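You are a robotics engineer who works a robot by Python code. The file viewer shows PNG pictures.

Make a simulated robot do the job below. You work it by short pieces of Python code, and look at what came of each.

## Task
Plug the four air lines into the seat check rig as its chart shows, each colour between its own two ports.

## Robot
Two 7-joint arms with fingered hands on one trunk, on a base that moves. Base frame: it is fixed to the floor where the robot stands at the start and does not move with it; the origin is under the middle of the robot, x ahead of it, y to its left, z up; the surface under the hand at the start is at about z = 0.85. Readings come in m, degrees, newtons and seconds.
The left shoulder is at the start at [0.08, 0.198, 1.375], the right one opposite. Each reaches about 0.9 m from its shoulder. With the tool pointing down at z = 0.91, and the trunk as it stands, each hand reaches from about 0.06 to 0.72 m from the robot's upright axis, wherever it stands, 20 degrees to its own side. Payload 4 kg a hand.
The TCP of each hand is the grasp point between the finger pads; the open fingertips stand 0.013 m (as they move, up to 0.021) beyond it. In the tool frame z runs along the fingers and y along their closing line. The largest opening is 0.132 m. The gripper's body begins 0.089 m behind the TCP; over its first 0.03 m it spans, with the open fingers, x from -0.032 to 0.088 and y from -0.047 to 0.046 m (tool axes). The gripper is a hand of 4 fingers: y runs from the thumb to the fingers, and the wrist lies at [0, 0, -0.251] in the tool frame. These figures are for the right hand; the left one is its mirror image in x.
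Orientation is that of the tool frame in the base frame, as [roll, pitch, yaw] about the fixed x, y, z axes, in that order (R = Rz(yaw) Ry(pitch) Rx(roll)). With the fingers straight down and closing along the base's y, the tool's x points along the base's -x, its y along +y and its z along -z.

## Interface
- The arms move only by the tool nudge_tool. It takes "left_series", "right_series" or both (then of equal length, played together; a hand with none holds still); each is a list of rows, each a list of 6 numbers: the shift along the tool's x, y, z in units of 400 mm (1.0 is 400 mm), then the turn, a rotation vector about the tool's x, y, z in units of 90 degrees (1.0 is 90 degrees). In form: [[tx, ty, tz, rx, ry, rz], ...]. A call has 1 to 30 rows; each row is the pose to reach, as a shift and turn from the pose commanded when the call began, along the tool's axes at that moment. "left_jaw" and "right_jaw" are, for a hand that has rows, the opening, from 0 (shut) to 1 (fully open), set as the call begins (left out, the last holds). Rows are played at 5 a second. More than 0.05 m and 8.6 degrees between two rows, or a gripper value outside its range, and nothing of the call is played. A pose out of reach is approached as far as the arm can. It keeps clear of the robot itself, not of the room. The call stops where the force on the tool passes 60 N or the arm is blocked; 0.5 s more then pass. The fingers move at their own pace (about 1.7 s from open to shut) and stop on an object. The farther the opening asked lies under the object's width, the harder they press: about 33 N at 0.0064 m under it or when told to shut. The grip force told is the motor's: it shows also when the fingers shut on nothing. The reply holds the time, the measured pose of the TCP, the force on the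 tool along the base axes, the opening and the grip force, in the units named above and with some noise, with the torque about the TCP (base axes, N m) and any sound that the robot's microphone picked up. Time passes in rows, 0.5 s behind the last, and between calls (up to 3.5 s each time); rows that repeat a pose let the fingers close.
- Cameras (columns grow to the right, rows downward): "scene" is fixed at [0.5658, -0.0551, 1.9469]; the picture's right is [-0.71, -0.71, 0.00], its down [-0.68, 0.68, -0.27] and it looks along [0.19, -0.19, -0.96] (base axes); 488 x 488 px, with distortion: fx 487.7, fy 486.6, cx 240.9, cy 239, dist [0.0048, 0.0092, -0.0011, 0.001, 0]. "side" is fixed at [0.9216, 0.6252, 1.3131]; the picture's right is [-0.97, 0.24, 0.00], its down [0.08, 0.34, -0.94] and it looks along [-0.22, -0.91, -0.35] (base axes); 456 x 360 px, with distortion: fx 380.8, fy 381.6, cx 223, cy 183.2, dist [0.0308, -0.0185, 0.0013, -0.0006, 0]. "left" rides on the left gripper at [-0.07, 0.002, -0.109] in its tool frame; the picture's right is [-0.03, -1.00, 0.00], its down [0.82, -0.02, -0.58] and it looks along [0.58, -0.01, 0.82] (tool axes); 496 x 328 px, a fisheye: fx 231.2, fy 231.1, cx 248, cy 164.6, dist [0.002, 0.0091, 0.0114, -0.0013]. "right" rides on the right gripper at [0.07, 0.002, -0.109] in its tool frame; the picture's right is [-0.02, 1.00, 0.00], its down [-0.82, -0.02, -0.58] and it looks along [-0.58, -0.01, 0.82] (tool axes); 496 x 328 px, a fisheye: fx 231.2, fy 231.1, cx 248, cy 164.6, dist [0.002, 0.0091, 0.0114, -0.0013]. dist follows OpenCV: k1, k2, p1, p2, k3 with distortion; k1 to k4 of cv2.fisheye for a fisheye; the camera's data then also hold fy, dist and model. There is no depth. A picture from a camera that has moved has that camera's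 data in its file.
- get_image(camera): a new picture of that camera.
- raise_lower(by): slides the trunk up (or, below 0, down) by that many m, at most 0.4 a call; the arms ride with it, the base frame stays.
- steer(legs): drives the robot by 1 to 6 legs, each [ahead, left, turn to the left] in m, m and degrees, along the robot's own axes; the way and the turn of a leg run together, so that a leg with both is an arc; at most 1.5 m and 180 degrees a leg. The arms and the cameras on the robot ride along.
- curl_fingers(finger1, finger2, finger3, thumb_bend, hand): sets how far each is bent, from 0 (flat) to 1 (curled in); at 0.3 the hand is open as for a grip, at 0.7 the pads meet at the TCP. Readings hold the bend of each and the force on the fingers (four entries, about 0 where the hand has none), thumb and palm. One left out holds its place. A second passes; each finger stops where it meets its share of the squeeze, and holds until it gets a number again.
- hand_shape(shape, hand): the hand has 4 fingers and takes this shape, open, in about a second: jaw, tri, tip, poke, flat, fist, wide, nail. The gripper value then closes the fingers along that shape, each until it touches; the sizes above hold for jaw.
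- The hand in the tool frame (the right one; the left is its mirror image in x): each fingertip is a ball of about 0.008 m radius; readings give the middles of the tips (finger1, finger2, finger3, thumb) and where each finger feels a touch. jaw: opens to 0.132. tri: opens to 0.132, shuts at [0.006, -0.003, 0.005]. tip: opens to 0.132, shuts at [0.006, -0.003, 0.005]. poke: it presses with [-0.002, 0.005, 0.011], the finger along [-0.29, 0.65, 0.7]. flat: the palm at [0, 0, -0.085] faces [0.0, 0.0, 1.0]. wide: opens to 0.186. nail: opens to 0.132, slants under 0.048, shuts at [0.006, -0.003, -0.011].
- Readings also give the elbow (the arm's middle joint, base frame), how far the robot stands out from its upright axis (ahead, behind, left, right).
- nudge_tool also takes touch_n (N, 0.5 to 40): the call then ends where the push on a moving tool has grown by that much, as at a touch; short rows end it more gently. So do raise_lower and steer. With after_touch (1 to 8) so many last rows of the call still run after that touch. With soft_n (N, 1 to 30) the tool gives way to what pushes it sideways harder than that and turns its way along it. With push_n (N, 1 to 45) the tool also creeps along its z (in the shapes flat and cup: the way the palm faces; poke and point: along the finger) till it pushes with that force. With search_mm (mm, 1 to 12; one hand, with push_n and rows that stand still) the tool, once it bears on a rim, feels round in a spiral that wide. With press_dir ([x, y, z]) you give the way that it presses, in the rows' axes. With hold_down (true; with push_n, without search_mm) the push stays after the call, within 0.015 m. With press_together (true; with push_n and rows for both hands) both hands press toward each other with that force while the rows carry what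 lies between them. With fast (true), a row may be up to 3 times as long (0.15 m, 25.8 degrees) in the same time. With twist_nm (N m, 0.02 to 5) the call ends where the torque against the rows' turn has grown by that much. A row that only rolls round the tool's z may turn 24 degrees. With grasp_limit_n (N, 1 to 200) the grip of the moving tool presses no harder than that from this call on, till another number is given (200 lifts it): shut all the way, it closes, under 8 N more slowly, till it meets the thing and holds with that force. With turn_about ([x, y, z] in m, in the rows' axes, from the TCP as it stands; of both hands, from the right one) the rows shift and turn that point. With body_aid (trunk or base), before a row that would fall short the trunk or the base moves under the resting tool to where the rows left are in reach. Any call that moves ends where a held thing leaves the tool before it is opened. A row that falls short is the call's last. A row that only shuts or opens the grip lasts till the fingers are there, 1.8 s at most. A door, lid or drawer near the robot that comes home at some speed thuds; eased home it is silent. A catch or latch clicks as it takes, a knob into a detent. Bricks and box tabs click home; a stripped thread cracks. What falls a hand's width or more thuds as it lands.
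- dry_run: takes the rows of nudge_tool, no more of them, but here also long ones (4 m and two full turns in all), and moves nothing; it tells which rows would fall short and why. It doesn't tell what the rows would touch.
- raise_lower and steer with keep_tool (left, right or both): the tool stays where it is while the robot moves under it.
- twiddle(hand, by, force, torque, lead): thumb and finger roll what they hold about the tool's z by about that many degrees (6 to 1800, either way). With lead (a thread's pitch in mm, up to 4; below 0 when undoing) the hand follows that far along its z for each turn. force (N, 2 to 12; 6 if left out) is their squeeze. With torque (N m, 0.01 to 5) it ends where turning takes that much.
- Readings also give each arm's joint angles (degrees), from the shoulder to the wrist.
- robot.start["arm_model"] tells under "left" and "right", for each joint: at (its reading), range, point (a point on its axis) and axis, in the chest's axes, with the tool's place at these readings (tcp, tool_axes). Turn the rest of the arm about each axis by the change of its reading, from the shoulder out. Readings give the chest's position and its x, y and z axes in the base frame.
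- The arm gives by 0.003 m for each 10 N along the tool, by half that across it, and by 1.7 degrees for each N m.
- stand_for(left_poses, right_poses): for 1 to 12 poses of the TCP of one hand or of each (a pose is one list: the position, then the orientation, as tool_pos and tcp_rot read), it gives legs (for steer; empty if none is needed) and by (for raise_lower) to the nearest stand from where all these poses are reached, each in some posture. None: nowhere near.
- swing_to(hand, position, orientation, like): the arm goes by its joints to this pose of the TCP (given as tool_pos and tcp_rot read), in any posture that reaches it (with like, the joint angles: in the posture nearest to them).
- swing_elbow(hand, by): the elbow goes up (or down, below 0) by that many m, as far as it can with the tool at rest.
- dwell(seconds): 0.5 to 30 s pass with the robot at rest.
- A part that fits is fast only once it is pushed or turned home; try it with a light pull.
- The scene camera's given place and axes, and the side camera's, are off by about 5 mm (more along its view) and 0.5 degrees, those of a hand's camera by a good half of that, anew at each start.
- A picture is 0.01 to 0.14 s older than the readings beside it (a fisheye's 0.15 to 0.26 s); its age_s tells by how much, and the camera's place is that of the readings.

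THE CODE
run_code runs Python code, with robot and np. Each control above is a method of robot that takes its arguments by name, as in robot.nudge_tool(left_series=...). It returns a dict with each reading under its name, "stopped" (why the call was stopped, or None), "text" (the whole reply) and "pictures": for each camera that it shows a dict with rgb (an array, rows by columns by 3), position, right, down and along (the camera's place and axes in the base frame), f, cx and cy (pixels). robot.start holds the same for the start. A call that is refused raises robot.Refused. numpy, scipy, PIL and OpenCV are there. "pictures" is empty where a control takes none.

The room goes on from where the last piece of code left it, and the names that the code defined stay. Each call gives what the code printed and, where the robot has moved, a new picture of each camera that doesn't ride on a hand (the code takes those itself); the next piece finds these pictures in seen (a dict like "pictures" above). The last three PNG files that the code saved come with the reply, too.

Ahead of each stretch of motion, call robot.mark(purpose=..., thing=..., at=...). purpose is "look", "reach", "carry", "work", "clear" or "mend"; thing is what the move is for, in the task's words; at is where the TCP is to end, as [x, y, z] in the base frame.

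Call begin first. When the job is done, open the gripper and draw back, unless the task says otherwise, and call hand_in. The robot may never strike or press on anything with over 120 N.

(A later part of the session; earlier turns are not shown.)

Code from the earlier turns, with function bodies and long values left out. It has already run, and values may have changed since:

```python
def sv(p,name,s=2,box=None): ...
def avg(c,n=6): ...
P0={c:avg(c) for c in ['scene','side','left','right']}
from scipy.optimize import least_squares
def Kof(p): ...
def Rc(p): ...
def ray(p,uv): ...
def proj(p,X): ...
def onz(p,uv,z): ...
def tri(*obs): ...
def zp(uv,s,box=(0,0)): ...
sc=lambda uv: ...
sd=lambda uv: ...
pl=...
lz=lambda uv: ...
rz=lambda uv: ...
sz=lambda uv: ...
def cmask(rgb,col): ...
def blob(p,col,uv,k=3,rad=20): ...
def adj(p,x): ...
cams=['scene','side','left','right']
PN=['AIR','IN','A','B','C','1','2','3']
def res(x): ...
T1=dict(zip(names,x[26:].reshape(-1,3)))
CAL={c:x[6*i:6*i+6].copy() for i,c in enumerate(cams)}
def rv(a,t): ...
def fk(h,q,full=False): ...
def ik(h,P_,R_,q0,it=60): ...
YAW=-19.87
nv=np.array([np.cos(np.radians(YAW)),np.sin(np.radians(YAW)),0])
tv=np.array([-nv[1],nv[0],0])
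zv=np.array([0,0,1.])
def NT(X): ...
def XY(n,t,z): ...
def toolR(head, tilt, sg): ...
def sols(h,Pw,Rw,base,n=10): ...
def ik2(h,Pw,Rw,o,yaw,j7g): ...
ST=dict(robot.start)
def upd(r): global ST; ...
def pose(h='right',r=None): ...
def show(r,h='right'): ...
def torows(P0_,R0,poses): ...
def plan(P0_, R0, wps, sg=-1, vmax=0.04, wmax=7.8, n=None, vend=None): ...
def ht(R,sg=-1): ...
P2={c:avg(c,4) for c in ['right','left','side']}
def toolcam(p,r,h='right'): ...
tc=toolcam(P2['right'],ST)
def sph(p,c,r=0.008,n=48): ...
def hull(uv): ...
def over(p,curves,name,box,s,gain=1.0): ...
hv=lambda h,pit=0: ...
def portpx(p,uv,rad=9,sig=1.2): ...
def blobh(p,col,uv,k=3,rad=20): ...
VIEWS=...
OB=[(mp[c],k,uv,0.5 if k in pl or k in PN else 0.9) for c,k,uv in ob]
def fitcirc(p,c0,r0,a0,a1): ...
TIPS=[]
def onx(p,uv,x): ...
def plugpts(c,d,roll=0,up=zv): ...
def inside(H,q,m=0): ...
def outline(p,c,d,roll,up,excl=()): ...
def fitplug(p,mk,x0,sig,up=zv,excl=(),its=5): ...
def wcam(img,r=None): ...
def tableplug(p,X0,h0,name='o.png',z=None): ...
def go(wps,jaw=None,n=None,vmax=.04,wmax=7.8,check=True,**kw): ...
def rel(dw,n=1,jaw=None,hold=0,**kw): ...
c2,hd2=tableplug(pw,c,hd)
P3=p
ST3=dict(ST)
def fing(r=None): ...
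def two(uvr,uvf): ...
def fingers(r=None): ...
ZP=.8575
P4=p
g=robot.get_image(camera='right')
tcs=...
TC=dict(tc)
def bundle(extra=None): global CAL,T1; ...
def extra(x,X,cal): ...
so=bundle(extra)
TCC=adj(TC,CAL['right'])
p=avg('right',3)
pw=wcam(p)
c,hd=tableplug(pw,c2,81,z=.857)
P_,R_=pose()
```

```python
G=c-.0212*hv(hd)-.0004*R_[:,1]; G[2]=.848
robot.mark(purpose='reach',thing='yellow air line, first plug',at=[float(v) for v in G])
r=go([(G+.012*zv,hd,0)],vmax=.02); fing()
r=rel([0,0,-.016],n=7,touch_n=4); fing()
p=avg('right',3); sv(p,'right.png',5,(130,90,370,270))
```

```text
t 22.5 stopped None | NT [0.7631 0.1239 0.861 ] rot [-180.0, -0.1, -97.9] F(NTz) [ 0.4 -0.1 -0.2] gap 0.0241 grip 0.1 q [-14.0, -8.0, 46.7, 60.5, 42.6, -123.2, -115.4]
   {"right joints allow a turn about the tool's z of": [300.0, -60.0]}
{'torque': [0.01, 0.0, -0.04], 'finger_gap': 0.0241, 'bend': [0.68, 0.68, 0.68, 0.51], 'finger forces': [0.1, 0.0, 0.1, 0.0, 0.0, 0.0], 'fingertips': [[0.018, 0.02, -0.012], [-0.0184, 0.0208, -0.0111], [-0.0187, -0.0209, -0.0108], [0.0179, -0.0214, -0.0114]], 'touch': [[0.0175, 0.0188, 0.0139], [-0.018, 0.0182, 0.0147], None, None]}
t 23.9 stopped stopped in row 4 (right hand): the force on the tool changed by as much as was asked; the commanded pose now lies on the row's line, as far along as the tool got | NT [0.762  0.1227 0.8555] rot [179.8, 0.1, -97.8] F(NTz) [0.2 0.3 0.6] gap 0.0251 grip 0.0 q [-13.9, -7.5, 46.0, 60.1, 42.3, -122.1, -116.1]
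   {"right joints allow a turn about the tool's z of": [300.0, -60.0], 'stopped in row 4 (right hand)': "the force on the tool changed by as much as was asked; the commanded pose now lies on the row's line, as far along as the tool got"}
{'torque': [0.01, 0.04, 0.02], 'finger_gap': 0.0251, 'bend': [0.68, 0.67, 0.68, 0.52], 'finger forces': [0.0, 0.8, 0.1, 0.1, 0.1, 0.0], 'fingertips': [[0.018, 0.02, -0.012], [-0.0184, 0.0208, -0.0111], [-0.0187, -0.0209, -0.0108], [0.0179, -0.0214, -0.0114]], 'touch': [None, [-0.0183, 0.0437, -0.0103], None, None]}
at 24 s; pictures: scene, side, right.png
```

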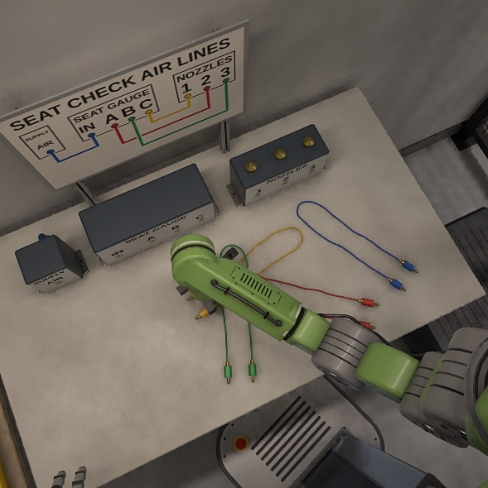

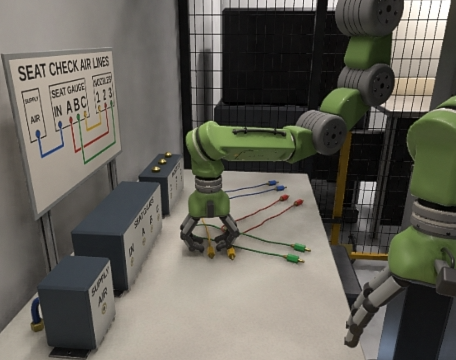

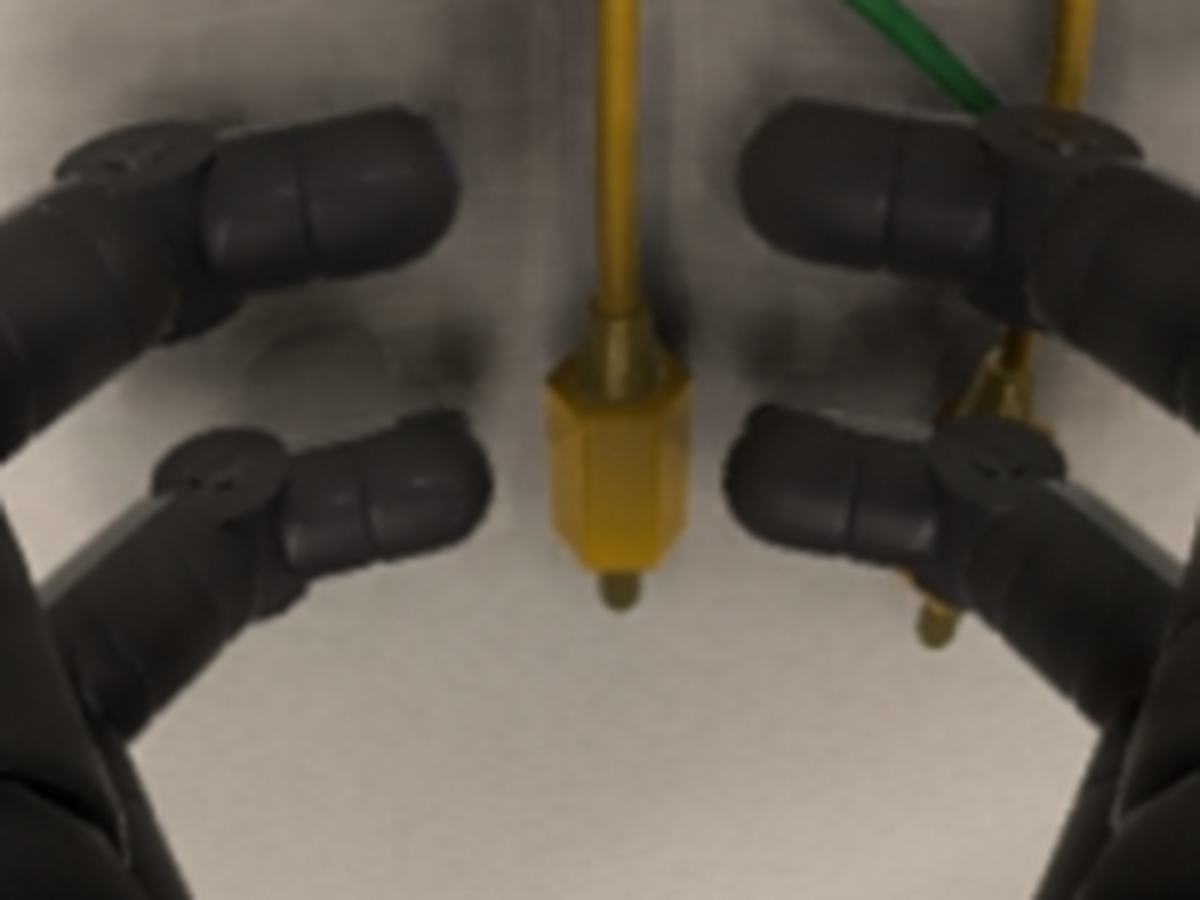

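```python
def toolrows(pts,jaw=None,**kw):
    rows=[[a/.4,b/.4,c_/.4,0,0,0] for a,b,c_ in pts]
    if jaw is not None: kw['right_jaw']=jaw/.132
    r=upd(robot.nudge_tool(right_series=rows,**kw)); show(r); return r
r=toolrows([(0,-.002,-.0005),(0,-.004,-.0005),(0,-.0045,.001),(0,-.005,.003),(0,-.005,.005),(0,-.005,.0065),(0,-.005,.008),(0,-.005,.0095),(0,-.005,.011)],jaw=.021,touch_n=4); fing()
p=avg('right',3); sv(p,'right.png',5,(130,90,370,270))
```

```text
t 25.2 stopped stopped in row 4 (right hand): the force on the tool changed by as much as was asked; the commanded pose now lies on the row's line, as far along as the tool got | NT [0.7661 0.1231 0.8557] rot [179.8, 0.1, -97.8] F(NTz) [ 0.8 -0.5 -0.8] gap 0.021 grip 0.1 q [-13.6, -6.7, 45.7, 59.4, 42.3, -122.0, -116.5]
   {"right joints allow a turn about the tool's z of": [300.0, -60.0], 'stopped in row 4 (right hand)': "the force on the tool changed by as much as was asked; the commanded pose now lies on the row's line, as far along as the tool got"}
{'torque': [-0.01, -0.01, 0.01], 'finger_gap': 0.021, 'bend': [0.69, 0.66, 0.69, 0.53], 'finger forces': [0.1, 0.0, 0.0, 0.0, 0.0, 0.1], 'fingertips': [[0.0189, 0.0189, -0.0118], [-0.0177, 0.0214, -0.0085], [-0.0178, -0.0181, -0.0106], [0.018, -0.0188, -0.0105]], 'touch': [None, [-0.0183, 0.0437, -0.0103], None, None]}
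at 25 s; pictures: scene, side, right.png
```

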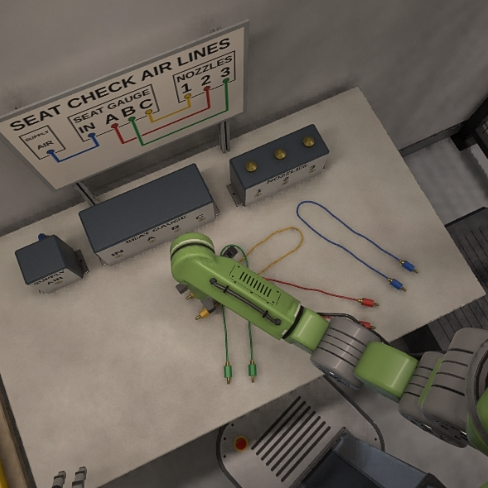

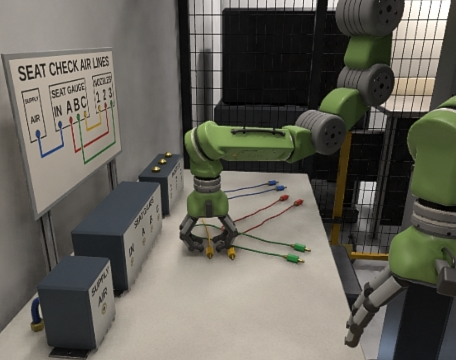

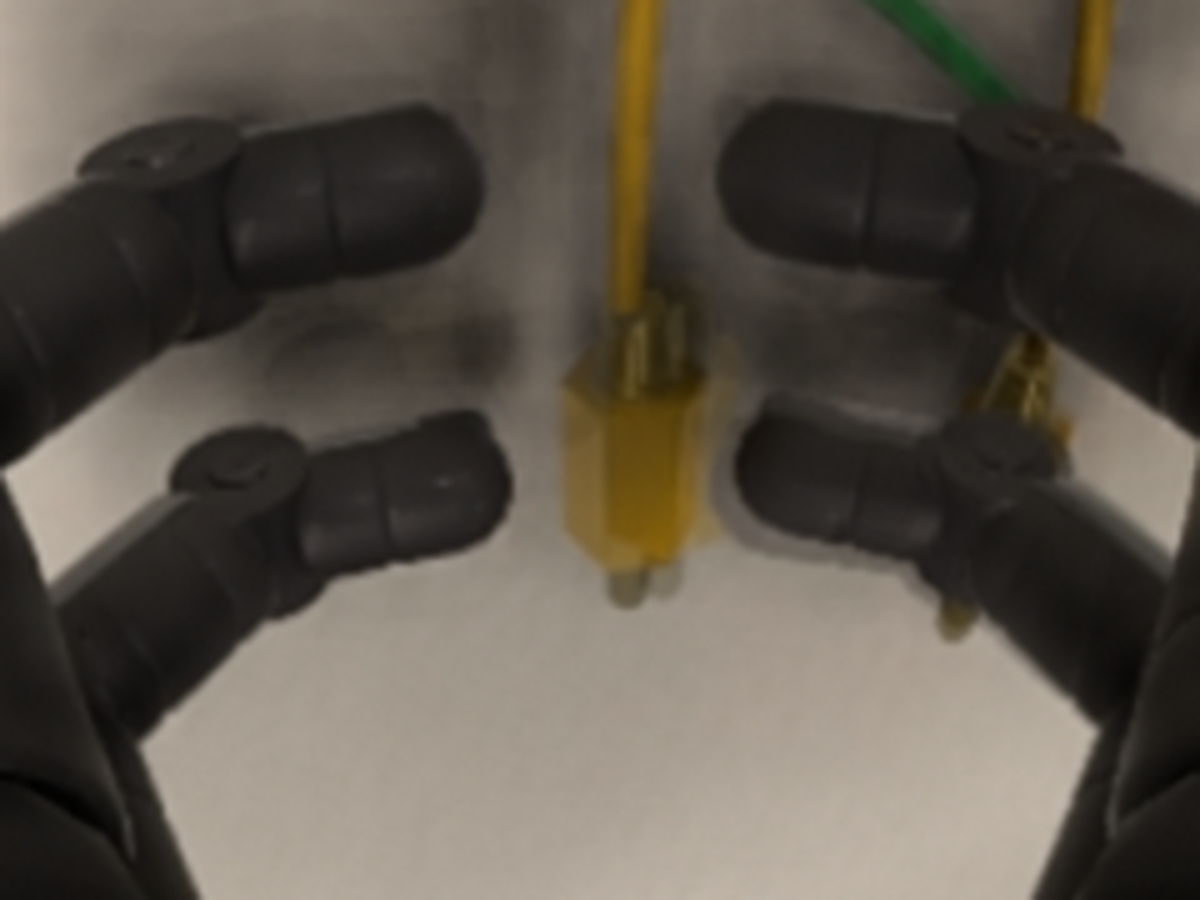

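```python
p=avg('right',3); sv(p,'right.png',5,(130,90,370,270))
print(toolcam(p,ST)['position'],p['age_s'])
```

```text
[ 0.0694  0.0011 -0.1082] 0.193
at 25 s; pictures: right.png
```

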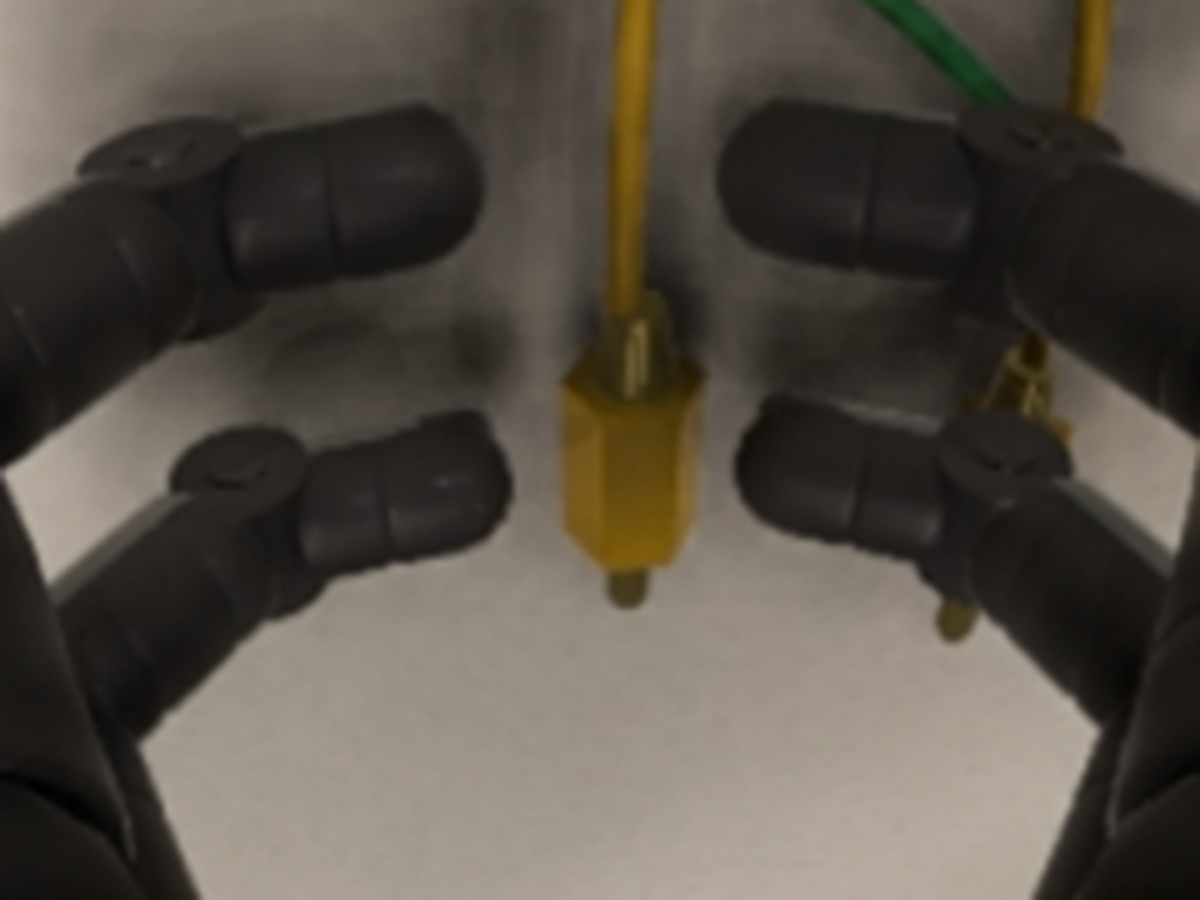

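```python
robot.mark(purpose='mend',thing='yellow air line, first plug',at=[float(v) for v in G])
r=toolrows([(0,0,.0015),(0,0,.002)]); fing()
r=toolrows([(0,.001,.0005),(0,.002,.001),(0,.003,.001),(0,.003,.001)],jaw=.032); fing()
r=toolrows([(0,-.001,0),(0,-.001,0),(0,-.001,0)],jaw=.022); fing()
p=avg('right',3); sv(p,'right.png',5,(130,90,370,270))
```

```text
t 26.3 stopped None | NT [0.7662 0.123  0.8532] rot [179.9, 0.0, -97.8] F(NTz) [-0.4  0.2  0.6] gap 0.0219 grip 0.1 q [-13.7, -6.7, 45.3, 59.5, 41.8, -121.5, -116.7]
   {"right joints allow a turn about the tool's z of": [300.0, -60.0]}
{'torque': [0.01, 0.0, 0.0], 'finger_gap': 0.0219, 'bend': [0.69, 0.69, 0.69, 0.54], 'finger forces': [0.0, 0.0, 0.0, 0.1, 0.1, 0.0], 'fingertips': [[0.0189, 0.0189, -0.0118], [-0.0178, 0.0188, -0.0115], [-0.0178, -0.0181, -0.0106], [0.018, -0.0188, -0.0105]], 'touch': [None, [-0.0183, 0.0437, -0.0103], None, None]}
t 27.1 stopped None | NT [0.7626 0.1227 0.8519] rot [179.9, 0.1, -97.8] F(NTz) [ 0.1 -0.3  1.6] gap 0.0307 grip 0.1 q [-13.8, -7.3, 45.5, 59.9, 41.9, -121.5, -116.6]
   {"right joints allow a turn about the tool's z of": [300.0, -60.0]}
{'torque': [0.01, 0.05, -0.03], 'finger_gap': 0.0307, 'bend': [0.65, 0.65, 0.65, 0.5], 'finger forces': [0.0, 1.1, 0.1, 0.0, 0.1, 0.0], 'fingertips': [[0.0183, 0.0236, -0.0092], [-0.0178, 0.0237, -0.0113], [-0.0178, -0.0245, -0.0103], [0.0187, -0.0243, -0.0115]], 'touch': [None, [-0.0199, 0.0487, -0.011], None, None]}
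t 28.3 stopped None | NT [0.7648 0.1248 0.8554] rot [-179.9, 0.2, -97.9] F(NTz) [-0.8 -0.6  7.3] gap 0.0161 grip 0.0 q [-13.8, -7.1, 45.8, 59.9, 42.1, -121.7, -116.5]
   {"right joints allow a turn about the tool's z of": [300.0, -60.0]}
{'torque': [0.11, 0.03, 0.0], 'finger_gap': 0.0161, 'bend': [0.7, 0.73, 0.7, 0.53], 'finger forces': [0.0, 7.3, 0.0, 0.0, 0.0, 0.0], 'fingertips': [[0.018, 0.019, -0.0107], [-0.0174, 0.0146, -0.0151], [-0.0181, -0.0182, -0.0106], [0.0183, -0.0177, -0.0112]], 'touch': [None, [-0.015, 0.0088, -0.0086], None, None]}
at 29 s; pictures: scene, side, right.png
```

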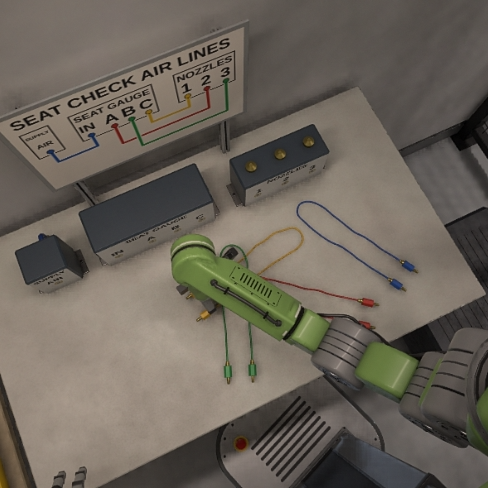

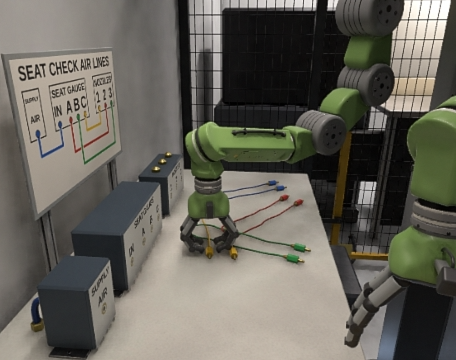

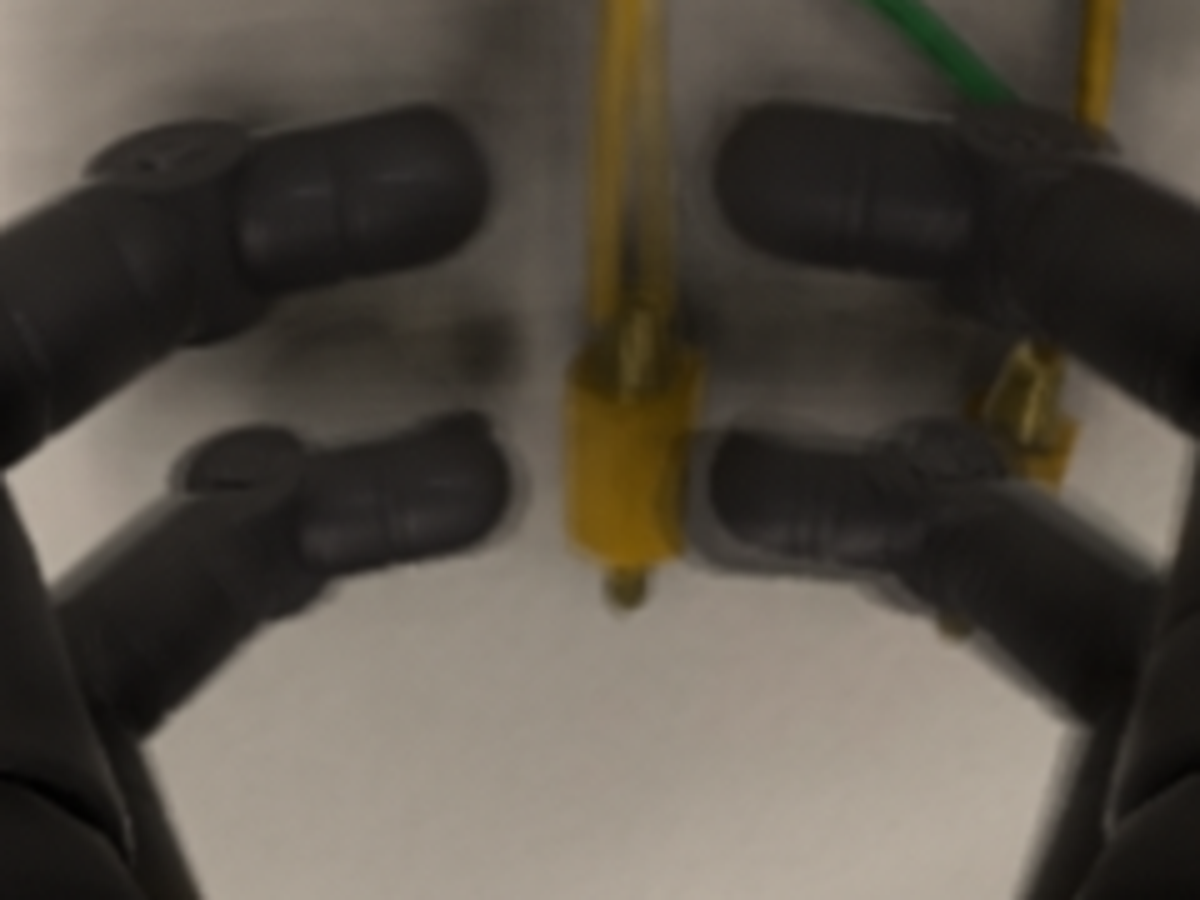

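```python
r=upd(robot.dwell(seconds=0.5)); show(r); fing()
p=avg('right',3); sv(p,'right.png',5,(130,90,370,270)); sv(avg('side',4),'side_z.png',10,(170,200,260,280))
```

```text
t 29.2 stopped None | NT [0.764  0.1234 0.8528] rot [179.9, 0.0, -97.9] F(NTz) [ 0.3  0.6 -0.2] gap 0.0228 grip 0.1 q [-13.9, -7.1, 45.4, 59.7, 41.8, -121.4, -116.6]
{'torque': [-0.01, 0.03, -0.03], 'finger_gap': 0.0228, 'bend': [0.69, 0.68, 0.69, 0.53], 'finger forces': [0.0, 0.0, 0.1, 0.0, 0.0, 0.0], 'fingertips': [[0.0179, 0.0195, -0.011], [-0.0181, 0.02, -0.0101], [-0.0179, -0.019, -0.011], [0.0188, -0.0188, -0.0099]], 'touch': [None, [-0.015, 0.0088, -0.0086], None, None]}
at 29 s; pictures: scene, side, right.png, side_z.png
```

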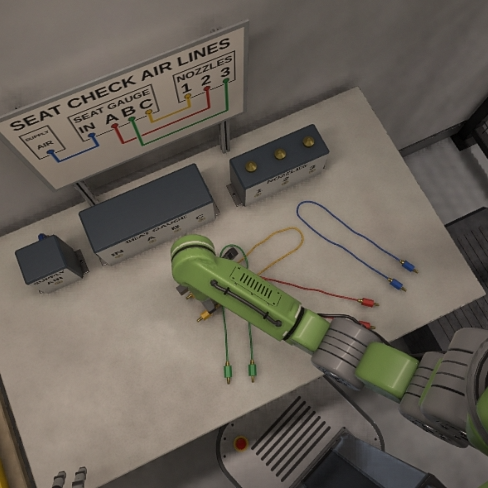

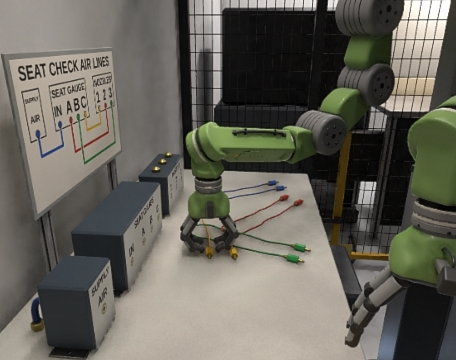

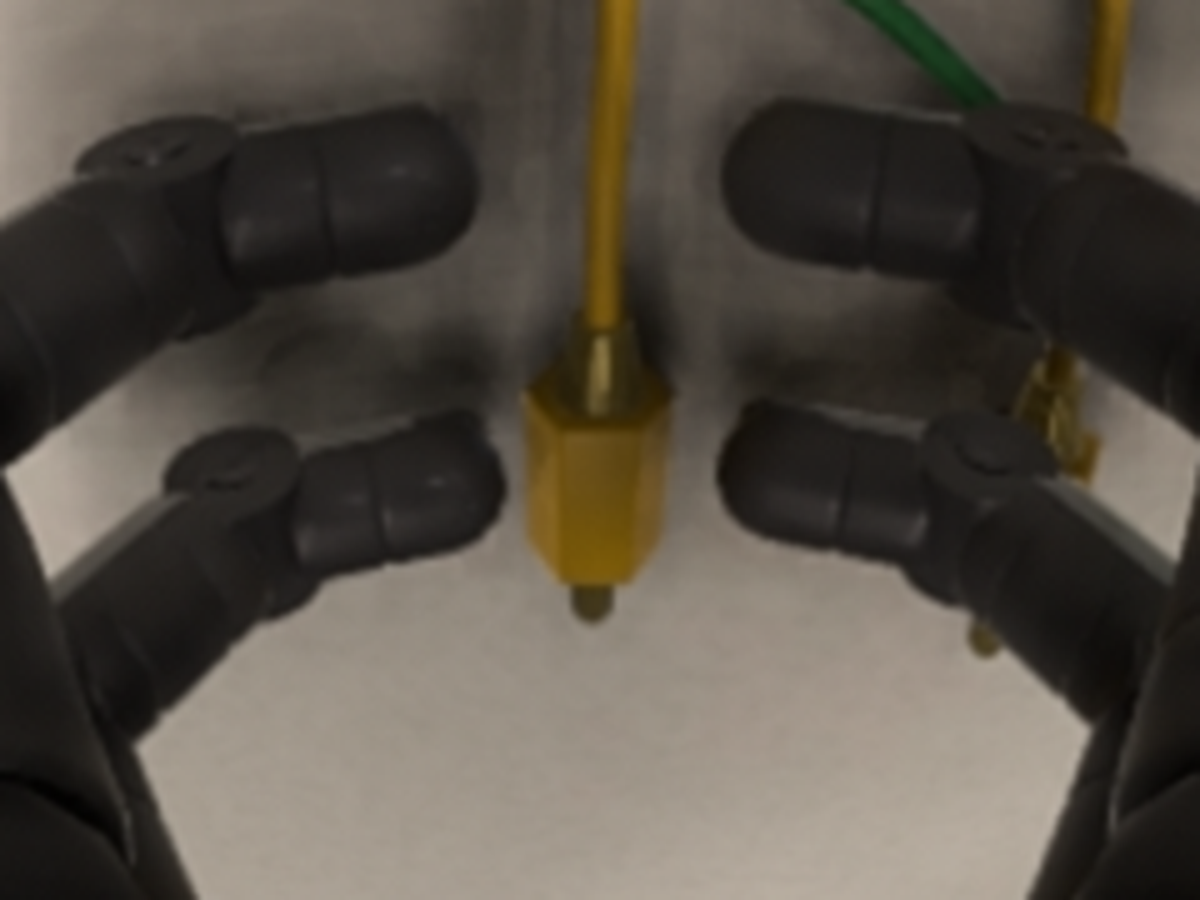

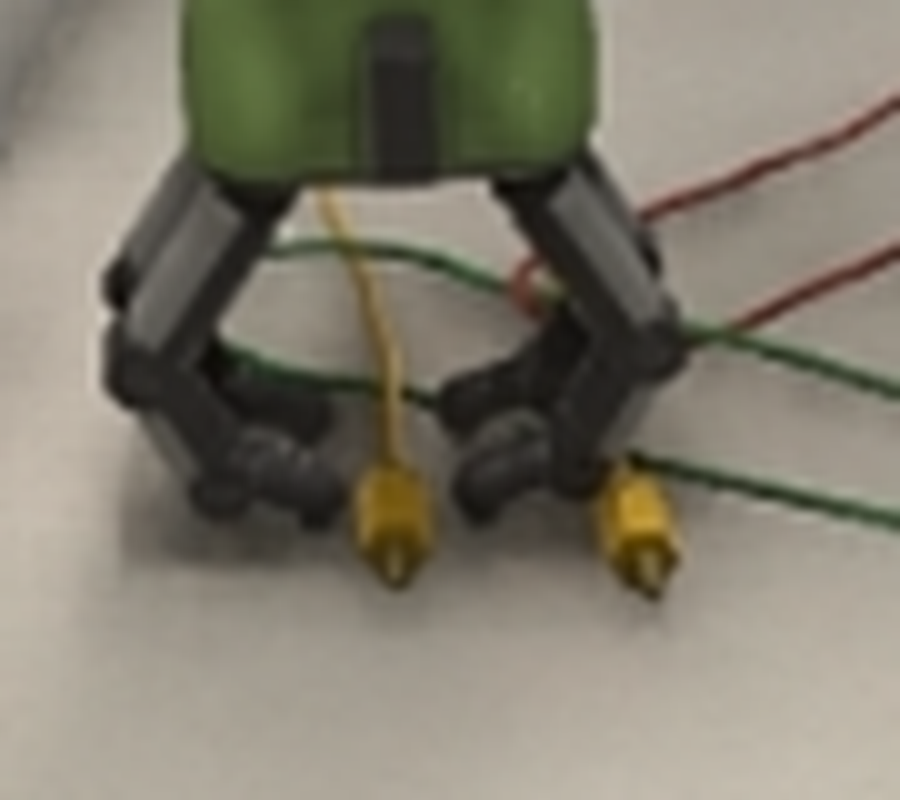

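```python
robot.mark(purpose='reach',thing='yellow air line, first plug',at=[0.760,-0.143,0.848])
r=toolrows([(-.0005,-.001,0)]*6,push_n=3.5); fing()
if r['right_tool_pos'][2]<0.8505:
    r=toolrows([(0,0,0)]*5,jaw=0,push_n=3,grasp_limit_n=5); fing()
p=avg('right',3); sv(p,'right.png',5,(130,90,370,270)); sv(avg('side',4),'side_z.png',10,(170,200,260,280))
```

```text
t 30.6 stopped None | NT [0.7654 0.1237 0.8469] rot [-180.0, 0.0, -97.9] F(NTz) [-0.2 -0.8  6. ] gap 0.023 grip 0.0 q [-13.9, -6.3, 44.2, 59.3, 40.8, -119.8, -117.5]
   {"right joints allow a turn about the tool's z of": [300.0, -60.0]}
{'torque': [-0.02, 0.02, -0.03], 'finger_gap': 0.023, 'bend': [0.69, 0.69, 0.69, 0.53], 'finger forces': [1.6, 1.1, 0.6, 0.0, 2.0, 0.0], 'fingertips': [[0.0179, 0.0195, -0.011], [-0.0176, 0.0196, -0.0108], [-0.0179, -0.019, -0.011], [0.0193, -0.0192, -0.0107]], 'touch': [[0.0182, 0.017, -0.003], [-0.0176, 0.017, -0.0029], [-0.018, -0.0173, -0.0031], [0.0178, -0.0177, -0.0038]]}
t 32.1 stopped None | NT [0.7648 0.1232 0.8468] rot [-180.0, -0.1, -97.9] F(NTz) [-1.6 -0.4  4.2] gap 0.0081 grip 4.7 q [-13.9, -6.4, 44.3, 59.2, 40.9, -120.0, -117.3]
   {"right joints allow a turn about the tool's z of": [300.0, -60.0]}
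{'torque': [-0.08, 0.06, -0.02], 'finger_gap': 0.0081, 'bend': [0.75, 0.71, 0.71, 0.6], 'finger forces': [2.9, 0.1, 0.1, 0.1, 1.0, 0.0], 'fingertips': [[0.0186, 0.0068, -0.0107], [-0.0181, 0.0172, -0.0112], [-0.018, -0.0166, -0.0113], [0.0185, -0.0103, -0.0102]], 'touch': [[0.0168, 0.0068, -0.003], None, None, [0.0178, -0.0102, -0.0033]]}
at 32 s; pictures: scene, side, right.png, side_z.png
```

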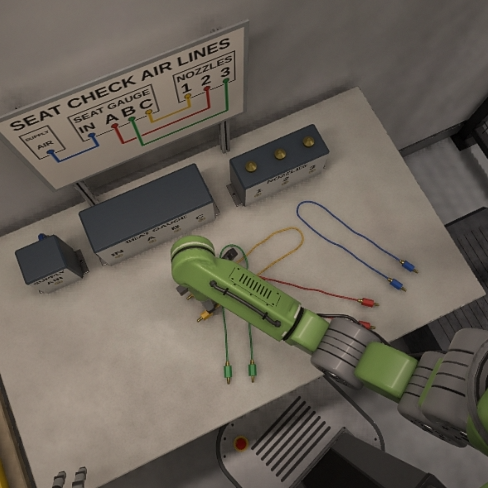

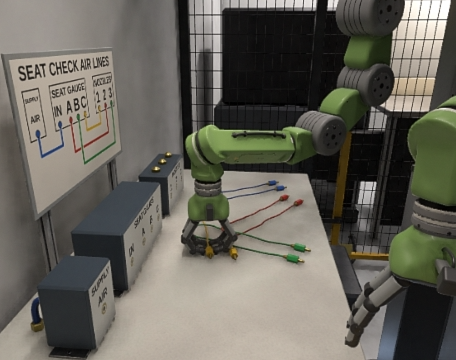

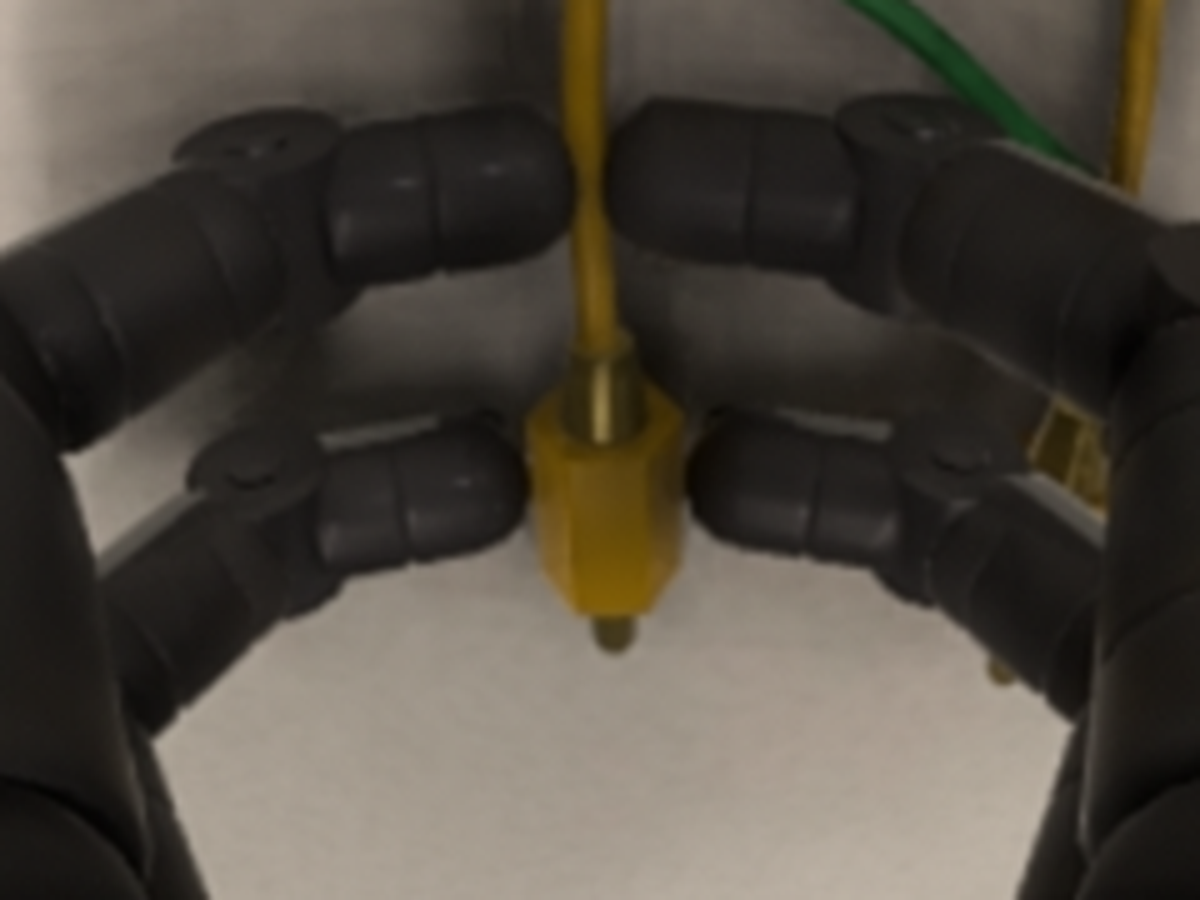

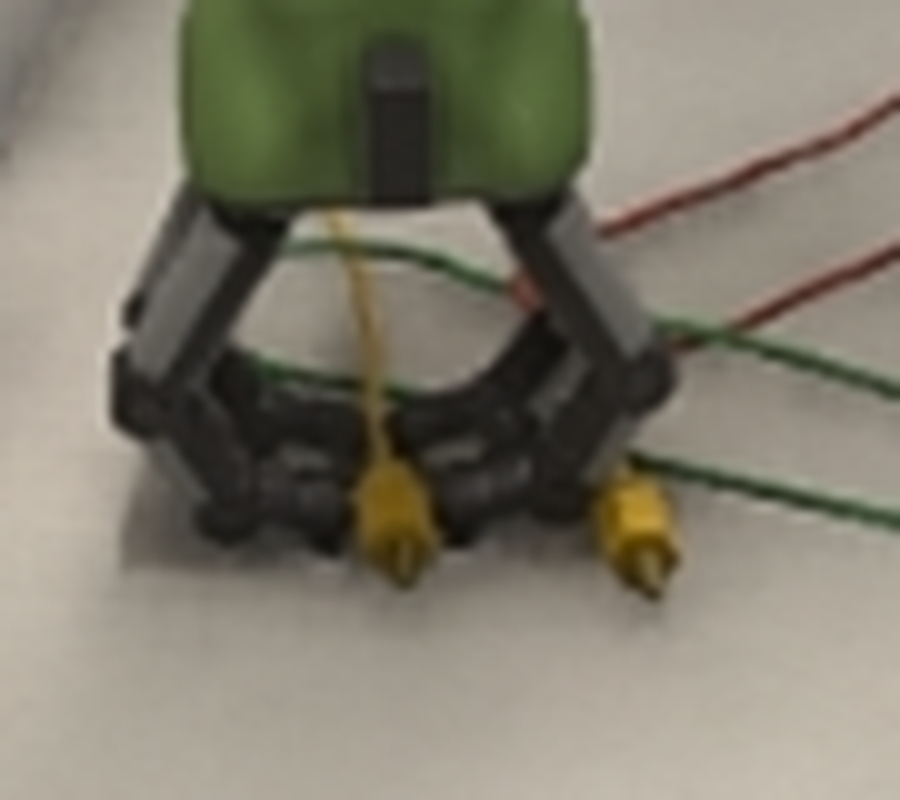

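```python
r=toolrows([(0,0,-.0003),(0,0,-.0006),(0,0,-.0006),(0,0,-.0006),(0,0,-.0006)],jaw=0,grasp_limit_n=200); fing()
p=avg('right',3); sv(p,'right.png',5,(130,90,370,270))
```

```text
t 33.7 stopped None | NT [0.7651 0.1225 0.8455] rot [179.9, 0.0, -97.9] F(NTz) [-0.1  1.5  0.6] gap 0.0021 grip 33.4 q [-13.8, -6.5, 44.3, 59.3, 40.9, -119.9, -117.5]
   {"right joints allow a turn about the tool's z of": [300.0, -60.0]}
{'torque': [0.03, 0.01, -0.02], 'finger_gap': 0.0021, 'bend': [0.78, 0.72, 0.75, 0.87], 'finger forces': [0.1, 29.1, 30.1, 0.0, 0.0, 0.0], 'fingertips': [[0.0181, 0.0018, -0.0126], [-0.0179, 0.0142, -0.0107], [-0.0186, -0.0098, -0.015], [0.019, -0.0048, -0.0126]], 'touch': [None, [-0.0193, 0.0091, -0.0114], [-0.0185, -0.0044, -0.0152], None]}
at 34 s; pictures: scene, side, right.png
```

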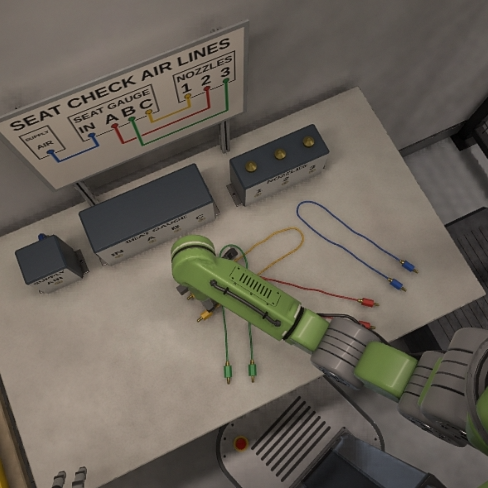

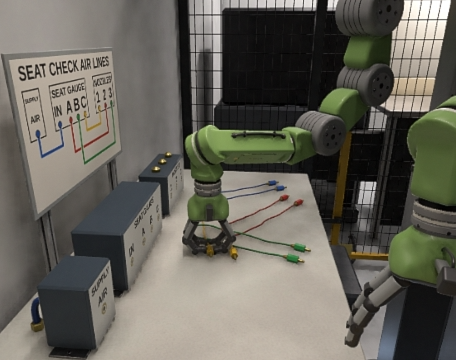

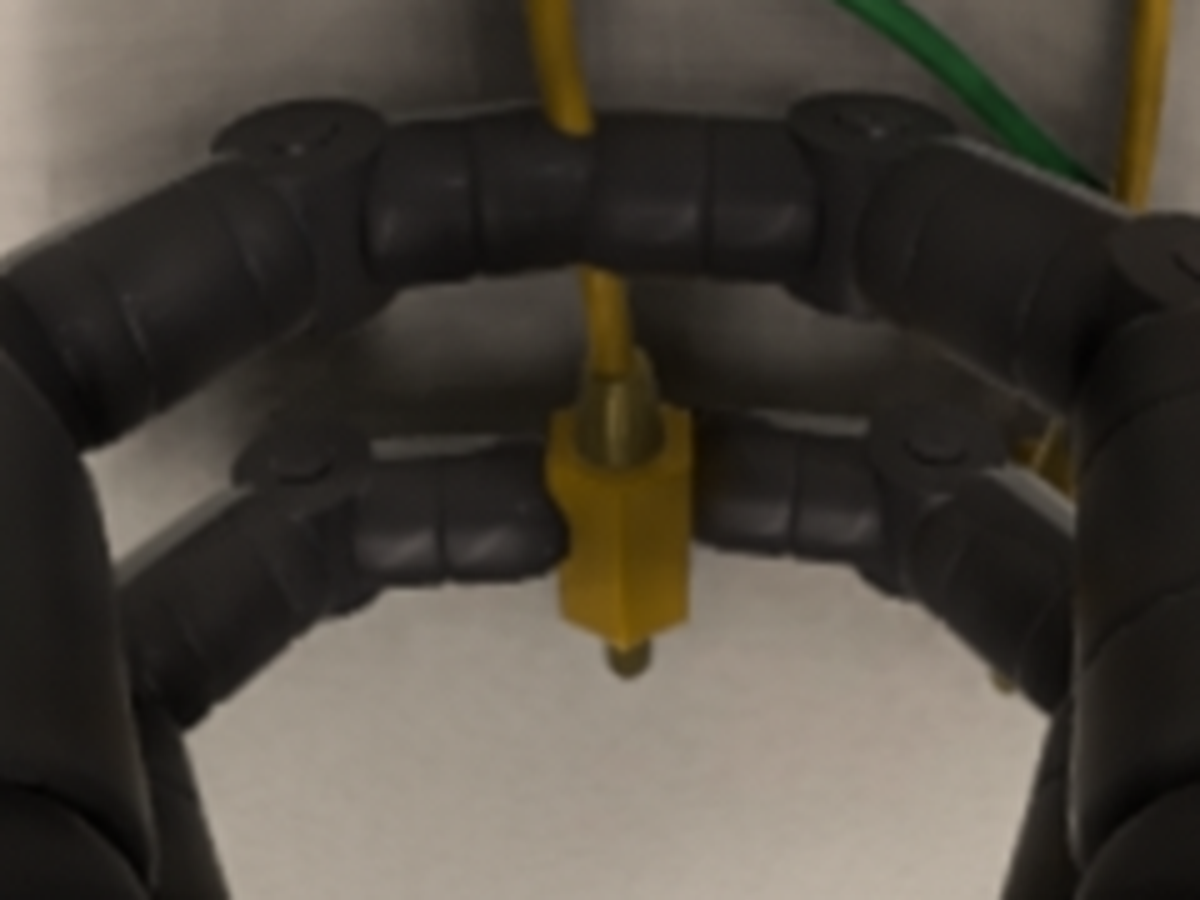

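```python
def go(wps,jaw=None,n=None,vmax=.04,wmax=7.8,check=True,hold=1,**kw):
    P_,R_=pose('right'); A=plan(P_,R_,wps,n=n,vmax=vmax,wmax=wmax); rows=torows(P_,R_,A)
    rows=rows+[rows[-1]]*min(hold,30-len(rows))
    if check:
        t=robot.dry_run(right_series=rows)['text']
        if 'every row is in reach' not in t: print(t); raise RuntimeError('short')
    if jaw is not None: kw['right_jaw']=jaw/.132
    r=upd(robot.nudge_tool(right_series=rows,**kw)); print(len(rows),'rows',end=' '); show(r); return r
YAW=-19.83
P_,R_=pose(); h0=ht(R_)[0]
E=T1['1']-(.0485+.02)*nv-.013*zv+.002*tv*-1
robot.mark(purpose='carry',thing='yellow air line to nozzle port 1',at=[float(v) for v in E])
r=go([(P_+.025*zv,h0,0),(XY(.775,.04,.90),35,0),(XY(.80,-.06,.892),-12,0),(E,YAW,0)],vmax=.028); fing()
p=avg('right',3); sv(p,'right.png',2.5); sv(p,'right2.png',8,(190,140,310,280))
```

```text
18 rows t 38.3 stopped None | NT [ 0.831  -0.0777  0.8854] rot [179.8, 0.1, 160.2] F(NTz) [0.8 0.2 0.3] gap 0.0015 grip 33.2 q [15.4, -14.1, 62.5, 50.2, 42.3, -122.2, -43.6]
   {"right joints allow a turn about the tool's z of": [220.0, -140.0]}
{'torque': [0.01, -0.01, 0.02], 'finger_gap': 0.0015, 'bend': [0.78, 0.72, 0.75, 0.87], 'finger forces': [0.0, 27.8, 29.6, 0.1, 0.0, 0.0], 'fingertips': [[0.0181, 0.0018, -0.0126], [-0.0179, 0.0142, -0.0107], [-0.0176, -0.0103, -0.0152], [0.019, -0.0048, -0.0126]], 'touch': [None, [-0.0185, 0.0095, -0.0108], [-0.0184, -0.005, -0.0146], None]}
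at 38 s; pictures: scene, side, right.png, right2.png
```

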